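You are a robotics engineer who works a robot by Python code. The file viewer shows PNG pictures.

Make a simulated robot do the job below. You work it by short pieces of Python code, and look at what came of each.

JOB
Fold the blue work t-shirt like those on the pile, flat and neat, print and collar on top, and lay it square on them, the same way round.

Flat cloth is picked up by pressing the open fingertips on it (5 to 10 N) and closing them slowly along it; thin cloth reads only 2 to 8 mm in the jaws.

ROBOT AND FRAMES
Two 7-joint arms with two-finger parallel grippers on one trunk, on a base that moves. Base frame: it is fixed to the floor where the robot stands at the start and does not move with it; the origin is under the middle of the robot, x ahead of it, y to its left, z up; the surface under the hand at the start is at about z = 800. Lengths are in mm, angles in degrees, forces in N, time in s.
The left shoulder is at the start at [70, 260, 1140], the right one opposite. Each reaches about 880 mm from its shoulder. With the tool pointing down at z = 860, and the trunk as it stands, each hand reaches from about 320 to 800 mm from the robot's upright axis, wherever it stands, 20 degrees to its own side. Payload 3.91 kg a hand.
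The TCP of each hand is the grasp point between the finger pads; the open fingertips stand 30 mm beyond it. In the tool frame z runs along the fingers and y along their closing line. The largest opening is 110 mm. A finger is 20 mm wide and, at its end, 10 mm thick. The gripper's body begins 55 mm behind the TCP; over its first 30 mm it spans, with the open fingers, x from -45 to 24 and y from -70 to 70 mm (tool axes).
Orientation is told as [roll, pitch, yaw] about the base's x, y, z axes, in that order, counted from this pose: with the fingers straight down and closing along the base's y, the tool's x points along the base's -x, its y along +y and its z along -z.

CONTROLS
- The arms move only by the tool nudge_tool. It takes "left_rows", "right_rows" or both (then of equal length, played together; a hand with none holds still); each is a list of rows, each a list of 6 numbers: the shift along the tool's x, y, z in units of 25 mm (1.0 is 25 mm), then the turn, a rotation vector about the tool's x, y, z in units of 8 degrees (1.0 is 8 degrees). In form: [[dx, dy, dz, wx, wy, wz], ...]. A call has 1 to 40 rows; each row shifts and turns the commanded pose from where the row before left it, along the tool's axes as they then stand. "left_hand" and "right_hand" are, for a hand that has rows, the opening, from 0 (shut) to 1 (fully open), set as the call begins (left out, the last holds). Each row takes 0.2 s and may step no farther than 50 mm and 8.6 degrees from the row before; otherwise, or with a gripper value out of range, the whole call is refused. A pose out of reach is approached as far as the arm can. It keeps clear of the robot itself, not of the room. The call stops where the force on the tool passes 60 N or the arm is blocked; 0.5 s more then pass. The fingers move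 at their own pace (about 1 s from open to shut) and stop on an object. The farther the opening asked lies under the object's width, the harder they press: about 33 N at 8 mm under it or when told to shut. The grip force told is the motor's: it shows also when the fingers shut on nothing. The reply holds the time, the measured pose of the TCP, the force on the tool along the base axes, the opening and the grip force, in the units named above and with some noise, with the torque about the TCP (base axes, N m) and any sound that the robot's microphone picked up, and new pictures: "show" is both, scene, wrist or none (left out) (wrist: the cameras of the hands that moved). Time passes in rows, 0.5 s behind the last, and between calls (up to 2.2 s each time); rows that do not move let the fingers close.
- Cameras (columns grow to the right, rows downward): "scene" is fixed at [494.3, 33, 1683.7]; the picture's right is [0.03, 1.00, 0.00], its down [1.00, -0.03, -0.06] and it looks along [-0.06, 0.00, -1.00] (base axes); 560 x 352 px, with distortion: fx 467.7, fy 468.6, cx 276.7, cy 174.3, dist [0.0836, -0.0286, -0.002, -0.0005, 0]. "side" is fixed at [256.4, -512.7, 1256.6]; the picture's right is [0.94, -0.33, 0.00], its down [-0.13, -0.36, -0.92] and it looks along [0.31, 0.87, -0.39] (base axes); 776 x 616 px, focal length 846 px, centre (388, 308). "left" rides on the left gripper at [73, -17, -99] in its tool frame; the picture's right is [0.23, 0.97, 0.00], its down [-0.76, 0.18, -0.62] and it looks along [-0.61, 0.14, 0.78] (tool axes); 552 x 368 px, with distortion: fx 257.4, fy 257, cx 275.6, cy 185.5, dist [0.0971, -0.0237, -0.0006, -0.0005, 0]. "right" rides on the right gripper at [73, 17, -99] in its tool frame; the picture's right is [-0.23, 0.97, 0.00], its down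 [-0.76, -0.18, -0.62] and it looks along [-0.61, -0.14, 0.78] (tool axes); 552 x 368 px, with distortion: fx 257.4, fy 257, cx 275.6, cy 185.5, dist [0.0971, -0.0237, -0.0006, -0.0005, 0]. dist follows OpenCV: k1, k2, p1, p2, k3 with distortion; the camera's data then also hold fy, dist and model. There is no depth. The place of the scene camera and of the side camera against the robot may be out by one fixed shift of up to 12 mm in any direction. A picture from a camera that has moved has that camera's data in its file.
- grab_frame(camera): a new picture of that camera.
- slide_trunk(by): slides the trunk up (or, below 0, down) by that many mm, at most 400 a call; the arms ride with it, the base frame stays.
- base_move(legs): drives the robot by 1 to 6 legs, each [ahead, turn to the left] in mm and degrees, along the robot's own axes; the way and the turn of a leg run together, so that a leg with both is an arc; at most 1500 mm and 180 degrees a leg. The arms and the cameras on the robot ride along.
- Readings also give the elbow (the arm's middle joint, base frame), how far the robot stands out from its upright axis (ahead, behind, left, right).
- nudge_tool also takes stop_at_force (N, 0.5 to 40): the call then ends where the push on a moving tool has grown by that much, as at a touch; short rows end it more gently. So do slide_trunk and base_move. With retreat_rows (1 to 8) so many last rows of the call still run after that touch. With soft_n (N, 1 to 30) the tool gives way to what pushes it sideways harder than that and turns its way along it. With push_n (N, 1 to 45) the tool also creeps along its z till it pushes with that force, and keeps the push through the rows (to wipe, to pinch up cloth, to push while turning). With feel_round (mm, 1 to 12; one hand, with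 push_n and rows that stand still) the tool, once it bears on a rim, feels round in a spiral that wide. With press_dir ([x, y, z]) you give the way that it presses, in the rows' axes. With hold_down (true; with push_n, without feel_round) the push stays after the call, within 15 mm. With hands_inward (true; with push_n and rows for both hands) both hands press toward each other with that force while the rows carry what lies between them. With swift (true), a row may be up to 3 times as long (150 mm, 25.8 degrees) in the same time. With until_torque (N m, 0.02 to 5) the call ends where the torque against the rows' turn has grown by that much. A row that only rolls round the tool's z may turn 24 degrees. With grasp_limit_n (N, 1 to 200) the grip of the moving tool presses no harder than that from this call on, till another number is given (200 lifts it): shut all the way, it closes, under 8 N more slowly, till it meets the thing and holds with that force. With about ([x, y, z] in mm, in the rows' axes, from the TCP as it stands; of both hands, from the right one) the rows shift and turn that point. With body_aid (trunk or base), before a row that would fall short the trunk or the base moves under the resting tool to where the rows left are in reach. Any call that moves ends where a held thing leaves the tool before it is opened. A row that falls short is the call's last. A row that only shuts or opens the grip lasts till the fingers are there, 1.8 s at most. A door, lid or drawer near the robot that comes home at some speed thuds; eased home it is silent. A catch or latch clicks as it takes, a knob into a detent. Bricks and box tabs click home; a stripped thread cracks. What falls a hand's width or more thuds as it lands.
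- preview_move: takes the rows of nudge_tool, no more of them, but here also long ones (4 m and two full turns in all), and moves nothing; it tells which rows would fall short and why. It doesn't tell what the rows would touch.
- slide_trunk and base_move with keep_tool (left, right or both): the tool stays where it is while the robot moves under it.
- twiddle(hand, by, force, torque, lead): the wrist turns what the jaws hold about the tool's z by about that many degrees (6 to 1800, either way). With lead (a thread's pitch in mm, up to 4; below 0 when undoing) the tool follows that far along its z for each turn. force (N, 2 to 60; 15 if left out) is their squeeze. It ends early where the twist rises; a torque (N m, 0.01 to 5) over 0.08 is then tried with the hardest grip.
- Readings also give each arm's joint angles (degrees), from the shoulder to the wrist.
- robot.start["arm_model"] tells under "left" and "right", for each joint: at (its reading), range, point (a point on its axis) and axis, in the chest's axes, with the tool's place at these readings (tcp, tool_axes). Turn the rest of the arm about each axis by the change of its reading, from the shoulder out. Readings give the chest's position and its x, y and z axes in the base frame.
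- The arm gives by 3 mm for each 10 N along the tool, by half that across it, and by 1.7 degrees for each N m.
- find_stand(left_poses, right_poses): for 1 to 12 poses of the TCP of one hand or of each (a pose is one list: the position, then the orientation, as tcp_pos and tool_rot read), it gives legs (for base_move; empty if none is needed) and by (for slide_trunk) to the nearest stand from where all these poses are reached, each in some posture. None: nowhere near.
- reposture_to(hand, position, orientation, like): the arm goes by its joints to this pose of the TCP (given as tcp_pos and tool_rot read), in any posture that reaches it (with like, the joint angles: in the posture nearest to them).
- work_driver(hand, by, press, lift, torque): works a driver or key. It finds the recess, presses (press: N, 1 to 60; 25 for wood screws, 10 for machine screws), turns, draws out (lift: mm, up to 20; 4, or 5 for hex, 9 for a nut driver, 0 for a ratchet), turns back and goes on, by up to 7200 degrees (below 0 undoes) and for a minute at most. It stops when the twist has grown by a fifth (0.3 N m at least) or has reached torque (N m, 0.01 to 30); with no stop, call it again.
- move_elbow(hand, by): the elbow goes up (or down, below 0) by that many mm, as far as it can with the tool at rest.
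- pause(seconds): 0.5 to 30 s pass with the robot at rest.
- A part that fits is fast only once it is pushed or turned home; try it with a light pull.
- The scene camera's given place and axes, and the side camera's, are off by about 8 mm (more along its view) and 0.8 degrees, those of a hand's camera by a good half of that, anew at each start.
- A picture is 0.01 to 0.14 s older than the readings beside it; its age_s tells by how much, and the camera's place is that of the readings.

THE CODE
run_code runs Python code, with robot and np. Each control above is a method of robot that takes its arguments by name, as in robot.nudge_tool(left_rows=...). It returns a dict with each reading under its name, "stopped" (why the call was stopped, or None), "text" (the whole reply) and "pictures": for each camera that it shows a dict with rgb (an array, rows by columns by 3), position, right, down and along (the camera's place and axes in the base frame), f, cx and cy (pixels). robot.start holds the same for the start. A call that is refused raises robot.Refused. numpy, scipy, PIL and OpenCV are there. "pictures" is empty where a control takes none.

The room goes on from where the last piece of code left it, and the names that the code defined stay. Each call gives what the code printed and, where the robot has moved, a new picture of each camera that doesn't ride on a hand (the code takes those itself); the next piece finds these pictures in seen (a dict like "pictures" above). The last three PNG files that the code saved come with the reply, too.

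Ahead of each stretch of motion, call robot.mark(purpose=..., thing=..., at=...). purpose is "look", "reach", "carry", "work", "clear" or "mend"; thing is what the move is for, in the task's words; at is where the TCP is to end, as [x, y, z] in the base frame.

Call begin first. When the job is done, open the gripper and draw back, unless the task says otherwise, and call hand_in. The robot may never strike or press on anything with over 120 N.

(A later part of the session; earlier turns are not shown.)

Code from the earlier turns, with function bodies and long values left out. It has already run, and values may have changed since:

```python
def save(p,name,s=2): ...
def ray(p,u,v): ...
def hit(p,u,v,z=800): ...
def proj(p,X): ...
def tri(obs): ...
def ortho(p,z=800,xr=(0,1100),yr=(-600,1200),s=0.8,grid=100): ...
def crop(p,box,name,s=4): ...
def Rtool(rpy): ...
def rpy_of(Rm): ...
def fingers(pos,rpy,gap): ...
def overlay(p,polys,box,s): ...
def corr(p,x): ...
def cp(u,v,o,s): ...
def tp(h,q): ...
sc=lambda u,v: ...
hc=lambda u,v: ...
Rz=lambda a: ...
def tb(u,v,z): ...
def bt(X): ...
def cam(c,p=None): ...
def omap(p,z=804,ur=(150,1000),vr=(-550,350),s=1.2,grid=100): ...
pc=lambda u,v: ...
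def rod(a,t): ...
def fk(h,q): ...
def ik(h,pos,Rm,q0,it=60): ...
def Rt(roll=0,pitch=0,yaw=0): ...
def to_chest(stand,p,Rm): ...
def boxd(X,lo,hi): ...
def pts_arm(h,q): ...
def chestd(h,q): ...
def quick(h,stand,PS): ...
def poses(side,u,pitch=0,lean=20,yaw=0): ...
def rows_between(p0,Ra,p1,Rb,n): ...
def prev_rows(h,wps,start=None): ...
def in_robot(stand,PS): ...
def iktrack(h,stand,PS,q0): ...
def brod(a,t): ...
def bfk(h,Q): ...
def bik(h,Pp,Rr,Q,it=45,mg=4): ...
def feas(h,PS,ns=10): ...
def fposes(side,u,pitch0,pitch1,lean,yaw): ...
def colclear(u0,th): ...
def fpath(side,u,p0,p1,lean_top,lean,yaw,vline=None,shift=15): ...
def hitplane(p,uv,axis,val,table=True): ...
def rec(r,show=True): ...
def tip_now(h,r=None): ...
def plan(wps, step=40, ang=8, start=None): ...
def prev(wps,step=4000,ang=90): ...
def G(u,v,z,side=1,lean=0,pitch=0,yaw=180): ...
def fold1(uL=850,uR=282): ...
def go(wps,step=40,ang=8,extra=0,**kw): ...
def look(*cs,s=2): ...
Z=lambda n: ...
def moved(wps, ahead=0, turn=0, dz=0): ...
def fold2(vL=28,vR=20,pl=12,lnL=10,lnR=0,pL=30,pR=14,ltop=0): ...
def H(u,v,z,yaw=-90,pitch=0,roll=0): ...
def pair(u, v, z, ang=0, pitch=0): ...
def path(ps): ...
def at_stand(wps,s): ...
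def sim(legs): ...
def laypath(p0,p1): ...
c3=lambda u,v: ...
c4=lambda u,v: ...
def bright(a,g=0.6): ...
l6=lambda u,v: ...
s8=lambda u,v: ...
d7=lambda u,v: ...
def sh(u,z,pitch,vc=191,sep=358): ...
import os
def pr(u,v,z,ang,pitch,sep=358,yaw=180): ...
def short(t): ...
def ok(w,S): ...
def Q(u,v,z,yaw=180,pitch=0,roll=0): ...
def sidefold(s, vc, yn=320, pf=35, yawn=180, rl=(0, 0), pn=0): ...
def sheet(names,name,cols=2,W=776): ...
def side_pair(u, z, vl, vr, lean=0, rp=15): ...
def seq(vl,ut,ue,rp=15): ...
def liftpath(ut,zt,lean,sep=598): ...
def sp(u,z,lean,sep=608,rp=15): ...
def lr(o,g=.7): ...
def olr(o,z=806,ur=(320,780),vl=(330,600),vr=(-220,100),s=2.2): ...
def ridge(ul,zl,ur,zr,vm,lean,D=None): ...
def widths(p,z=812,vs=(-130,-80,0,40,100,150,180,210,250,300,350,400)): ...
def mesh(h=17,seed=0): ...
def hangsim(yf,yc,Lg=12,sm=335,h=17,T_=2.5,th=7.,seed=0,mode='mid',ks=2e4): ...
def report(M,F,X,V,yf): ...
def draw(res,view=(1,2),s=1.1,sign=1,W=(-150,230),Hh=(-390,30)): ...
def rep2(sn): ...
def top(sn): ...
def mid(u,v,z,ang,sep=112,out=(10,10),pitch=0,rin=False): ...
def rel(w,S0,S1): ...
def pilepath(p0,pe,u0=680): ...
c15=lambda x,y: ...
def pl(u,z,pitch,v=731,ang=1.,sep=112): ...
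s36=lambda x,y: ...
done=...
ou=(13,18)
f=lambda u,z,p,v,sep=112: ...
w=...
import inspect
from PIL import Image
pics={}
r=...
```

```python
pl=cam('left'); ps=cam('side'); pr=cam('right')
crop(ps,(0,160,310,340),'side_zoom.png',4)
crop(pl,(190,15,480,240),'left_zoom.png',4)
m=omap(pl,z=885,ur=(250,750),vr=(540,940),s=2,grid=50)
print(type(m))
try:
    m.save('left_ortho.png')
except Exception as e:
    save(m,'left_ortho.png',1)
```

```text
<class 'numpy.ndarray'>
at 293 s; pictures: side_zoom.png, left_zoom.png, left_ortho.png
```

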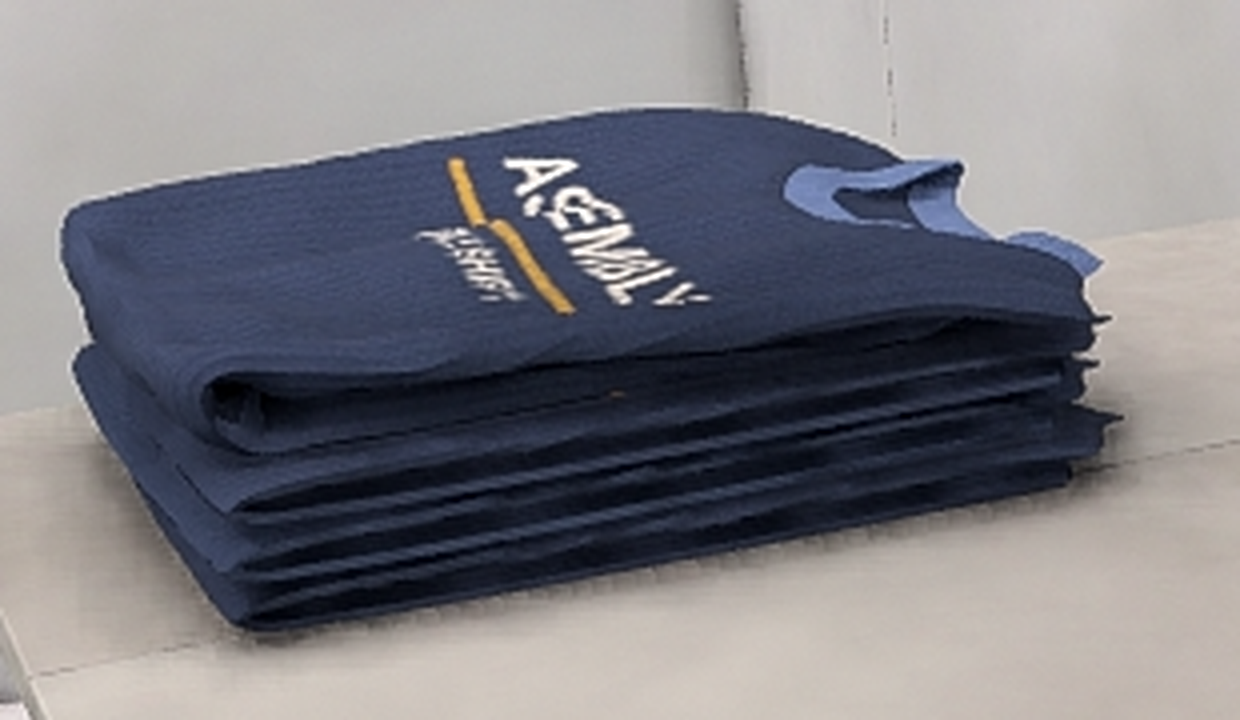

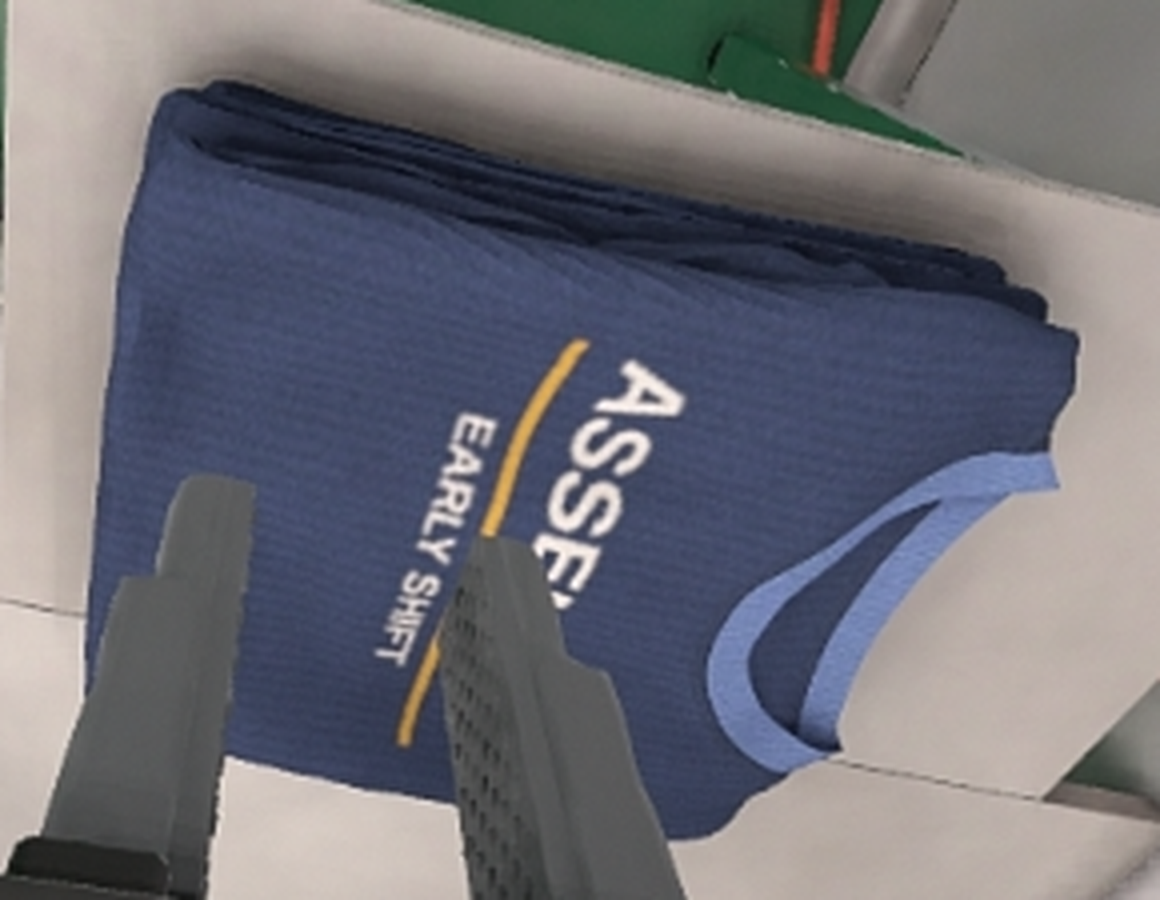

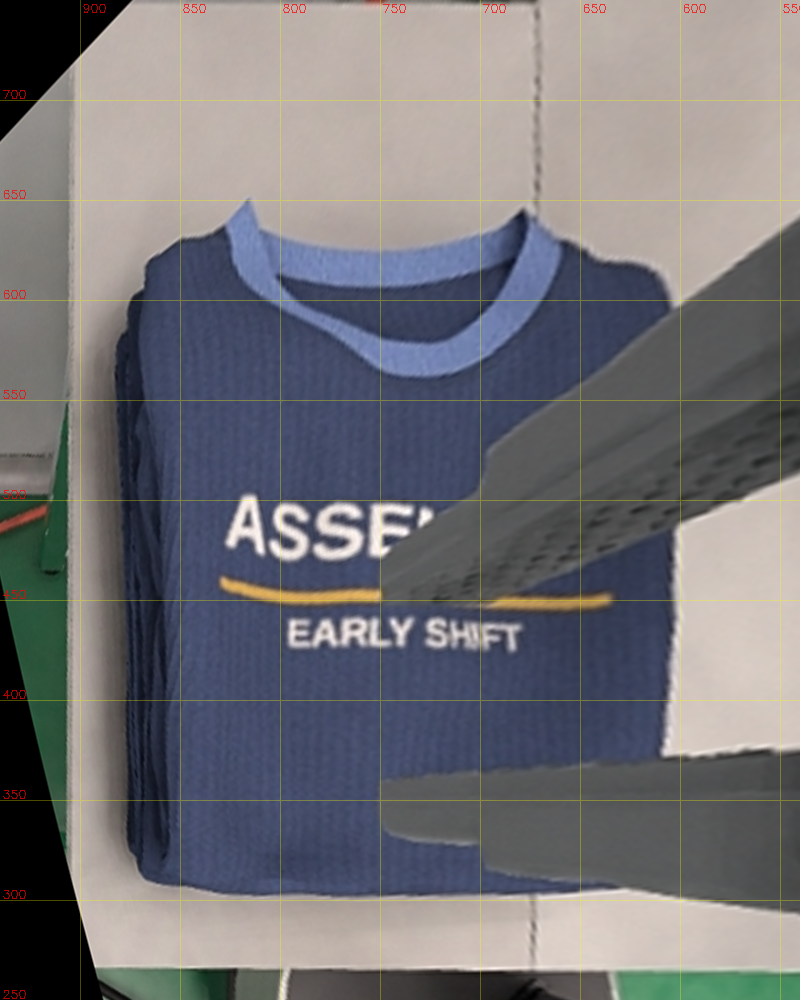

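```python
def S(x,y): return (ps,x/4-0.375,160+y/4-0.375)
def L(x,y): return (pl,190+x/4-0.375,15+y/4-0.375)
pts={'bar left':(S(455,160),L(582,342)),'bar right':(S(567,311),L(403,743)),'A top':(S(571,162),L(683,408)),'collar tip L':(S(962,163),L(1058,487)),'collar tip R':(S(1103,262),L(843,750)),'collar low':(S(783,192),L(708,670)),'E':(S(445,232),L(490,420))}
for k,(a,b) in pts.items():
    X,e=tri([a,b]); print(k,bt(X).round(),e)
for x,y in [(75,208),(200,175),(330,152),(450,130),(560,113),(650,107),(740,112),(830,130),(895,155)]:
    print((x,y),[hitplane(ps,S(x,y)[1:],1,v) for v in (810,830,850)])
for x,y in [(215,378),(300,372),(420,368),(600,357),(750,335),(900,308),(1000,305),(1080,315),(235,505),(620,395),(240,628),(1065,485)]:
    print((x,y),[hitplane(ps,S(x,y)[1:],1,v) for v in (598,610)])
```

```text
bar left [459. 833. 898.] [array([-1.9,  0.9]), array([2.2, 1.1])]
bar right [450. 639. 889.] [array([-0.5,  0.3]), array([0.4, 0.2])]
A top [502. 818. 894.] [array([-1.4,  0.9]), array([1.7, 0.9])]
collar tip L [667. 810. 871.] [array([-1.5,  1.6]), array([2.3, 1.3])]
collar tip R [668. 662. 865.] [array([-1.3,  1.5]), array([1.5, 1.1])]
collar low [559. 716. 898.] [array([-0.3,  0.3]), array([0.3, 0.2])]
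E [442. 793. 880.] [array([-1.9,  0.8]), array([1.9, 0.9])]
(75, 208) [array([315., 810., 906.]), array([317., 830., 901.]), array([319., 850., 896.])]
(200, 175) [array([361., 810., 912.]), array([364., 830., 907.]), array([367., 850., 902.])]
(330, 152) [array([410., 810., 915.]), array([413., 830., 910.]), array([417., 850., 905.])]
(450, 130) [array([456., 810., 917.]), array([461., 830., 912.]), array([465., 850., 907.])]
(560, 113) [array([500., 810., 918.]), array([506., 830., 913.]), array([511., 850., 908.])]
(650, 107) [array([537., 810., 916.]), array([543., 830., 911.]), array([548., 850., 906.])]
(740, 112) [array([574., 810., 909.]), array([581., 830., 904.]), array([587., 850., 898.])]
(830, 130) [array([612., 810., 896.]), array([619., 830., 891.]), array([626., 850., 885.])]
(895, 155) [array([640., 810., 881.]), array([647., 830., 876.]), array([654., 850., 870.])]
(215, 378) [array([323., 598., 898.]), array([325., 610., 894.])]
(300, 372) [array([350., 598., 895.]), array([352., 610., 891.])]
(420, 368) [array([389., 598., 890.]), array([392., 610., 886.])]
(600, 357) [array([450., 598., 883.]), array([453., 610., 879.])]
(750, 335) [array([505., 598., 882.]), array([508., 610., 878.])]
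(900, 308) [array([561., 598., 883.]), array([566., 610., 879.])]
(1000, 305) [array([600., 598., 877.]), array([605., 610., 874.])]
(1080, 315) [array([632., 598., 868.]), array([637., 610., 864.])]
(235, 505) [array([323., 598., 853.]), array([325., 610., 848.])]
(620, 395) [array([456., 598., 868.]), array([459., 610., 864.])]
(240, 628) [array([318., 598., 809.]), array([320., 610., 804.])]
(1065, 485) [array([622., 598., 802.]), array([627., 610., 797.])]
at 293 s; pictures: none, as the robot has not moved
```

```python
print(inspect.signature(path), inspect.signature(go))
Lt=H(290,835,1165); Rt_=H(335,575,1140)
robot.mark(purpose='clear',thing='folded blue work t-shirt on the pile',at=[float(x) for x in tb(290,835,1165)])
r=go([dict(left=Lt,right=Rt_)],step=22,left_hand=1,right_hand=1,show='wrist')
if r is not None:
    print(r['stopped']); print(r['text'][:1500])
    o=look('left','side')
```

```text
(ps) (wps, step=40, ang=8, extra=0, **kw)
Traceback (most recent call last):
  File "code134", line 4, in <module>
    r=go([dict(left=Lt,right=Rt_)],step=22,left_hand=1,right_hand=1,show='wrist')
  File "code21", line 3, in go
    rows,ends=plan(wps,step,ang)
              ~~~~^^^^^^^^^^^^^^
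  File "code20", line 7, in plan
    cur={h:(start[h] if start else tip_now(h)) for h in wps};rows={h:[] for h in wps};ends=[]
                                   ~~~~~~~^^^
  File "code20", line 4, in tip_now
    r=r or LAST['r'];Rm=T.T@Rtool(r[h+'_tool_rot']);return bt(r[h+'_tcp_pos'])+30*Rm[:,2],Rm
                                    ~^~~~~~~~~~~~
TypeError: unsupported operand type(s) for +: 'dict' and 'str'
at 293 s; pictures: none, as the robot has not moved
```

```python
robot.mark(purpose='clear',thing='folded blue work t-shirt on the pile',at=[float(x) for x in tb(290,835,1195)])
r=go(path([dict(left=Lt,right=Rt_)]),step=22,left_hand=1,right_hand=1,show='wrist')
if r is not None:
    print(r['stopped']); print(r['text'][:1500])
    o=look('left','side')
```

```text
t 295.1 stopped None
  left tip [ 291.5  836.6 1165.8] z [-0.  0. -1.] y [ 1.  0. -0.] F [-0.2 -0.2 -1.3] gap 109.9 0.0 q [123, 26, -118, 103, -71, 26, 30]
  right tip [ 333.1  574.7 1141.8] z [-0.  0. -1.] y [ 1.  0. -0.] F [-0.5  0.1  0.5] gap 110.1 0.1 q [117, 1, -98, 119, -70, 20, -15]
  base [ 73. 317.] 45.0 chest z 1330.1
None
time: 295.1
left_tcp_pos: [124.3, 877.1, 1195.8]
left_tool_rot: [-0.1, 0.1, -78.6]
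left_force: [-0.2, -0.2, -1.3]
left_ft_torque: [-0.02, -0.01, 0.01]
left_finger_gap: 109.9
left_finger_force: 0.0
left_joint angles: [122.9, 25.5, -118.0, 103.1, -71.1, 25.7, 30.0]
left_elbow: [-115.4, 853.6, 1509.7]
right_tcp_pos: [215.7, 628.2, 1171.8]
right_tool_rot: [-0.1, 0.1, -78.8]
right_force: [-0.5, 0.0, 0.5]
right_ft_torque: [-0.02, 0.01, 0.04]
right_finger_gap: 110.1
right_finger_force: 0.1
right_joint angles: [117.0, 0.7, -97.7, 119.3, -69.9, 19.8, -14.8]
right_elbow: [427.7, 534.2, 1497.1]
left joints allow a turn about the tool's z of: [210.0, -140.0]
right joints allow a turn about the tool's z of: [180.0, -160.0]
trunk travel left (down, up): [-840.0, 100.0]
robot x, y, heading: [10.1, 325.5, 56.1]
stands out: [585.0, 284.0, 473.0, 323.0]
chest position: [8.3, 324.1, 1330.1]
chest axes: [[0.5585, 0.8295, -0.0006], [-0.8295, 0.5585, -0.0001], [0.0003, 0.0005, 1.0]]
stops so far: 1
at 295 s; pictures: scene, side, left.png, side.png
```

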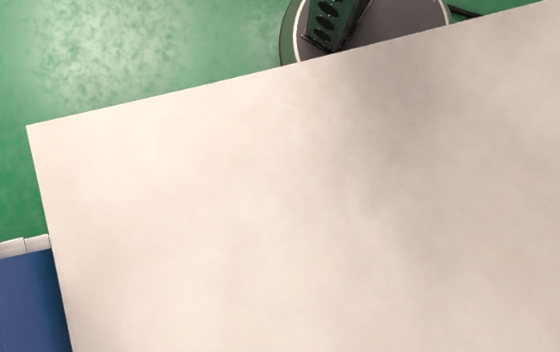

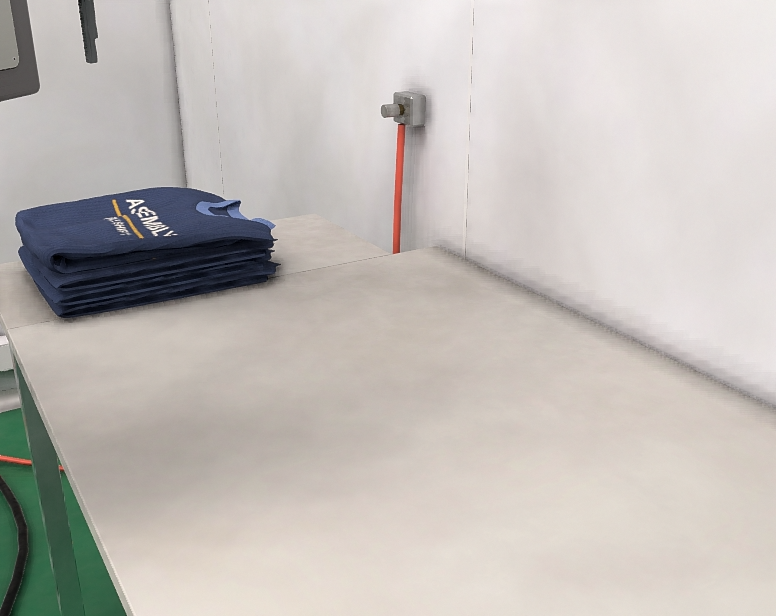

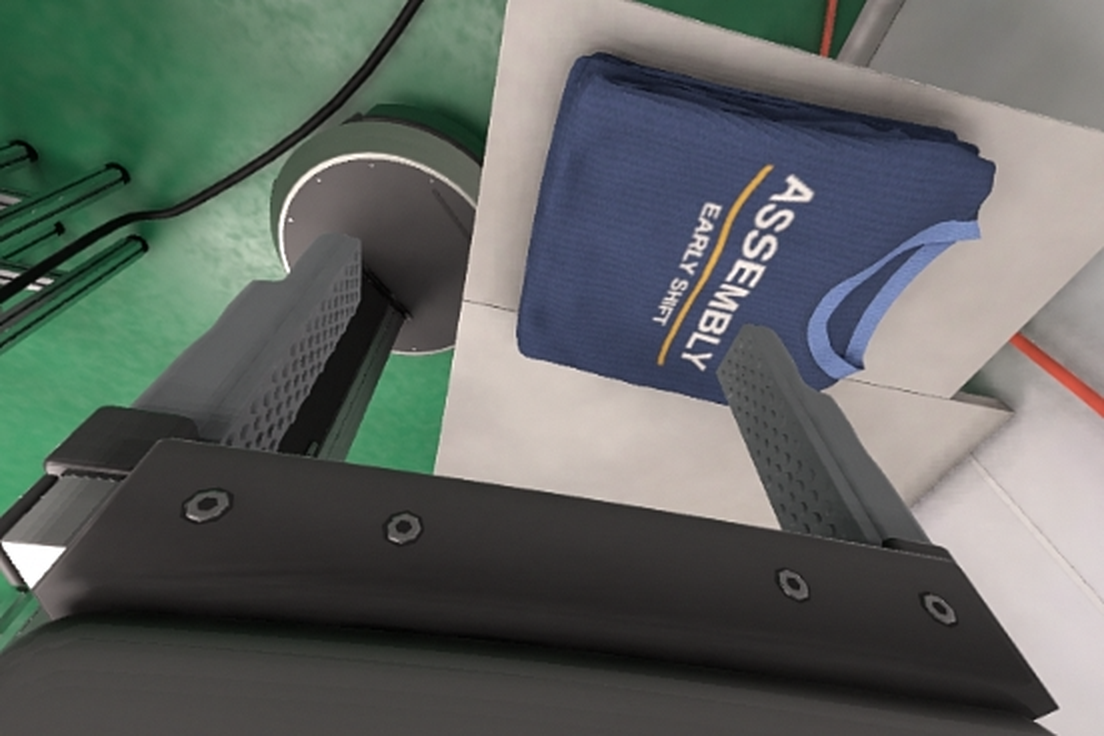

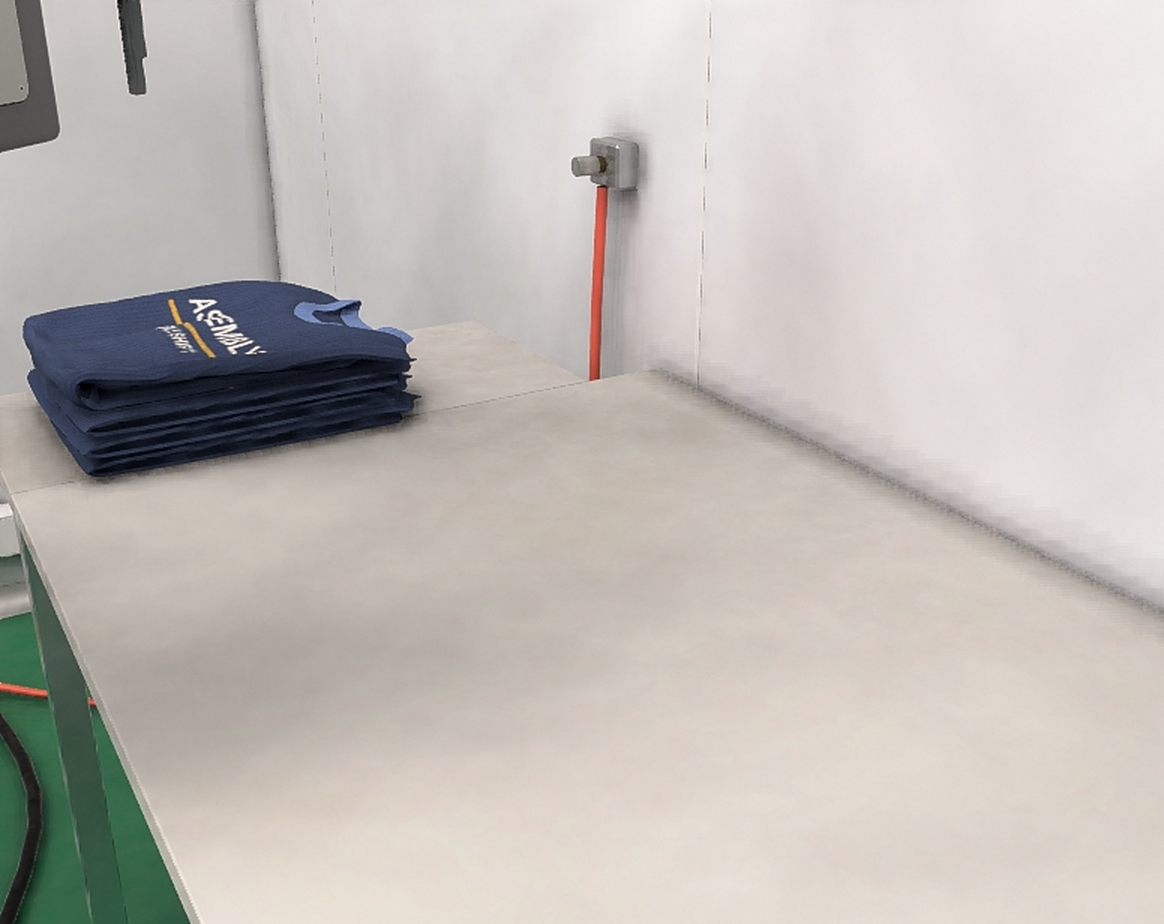

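Request:
hand_in()

```text
Handed in.
```

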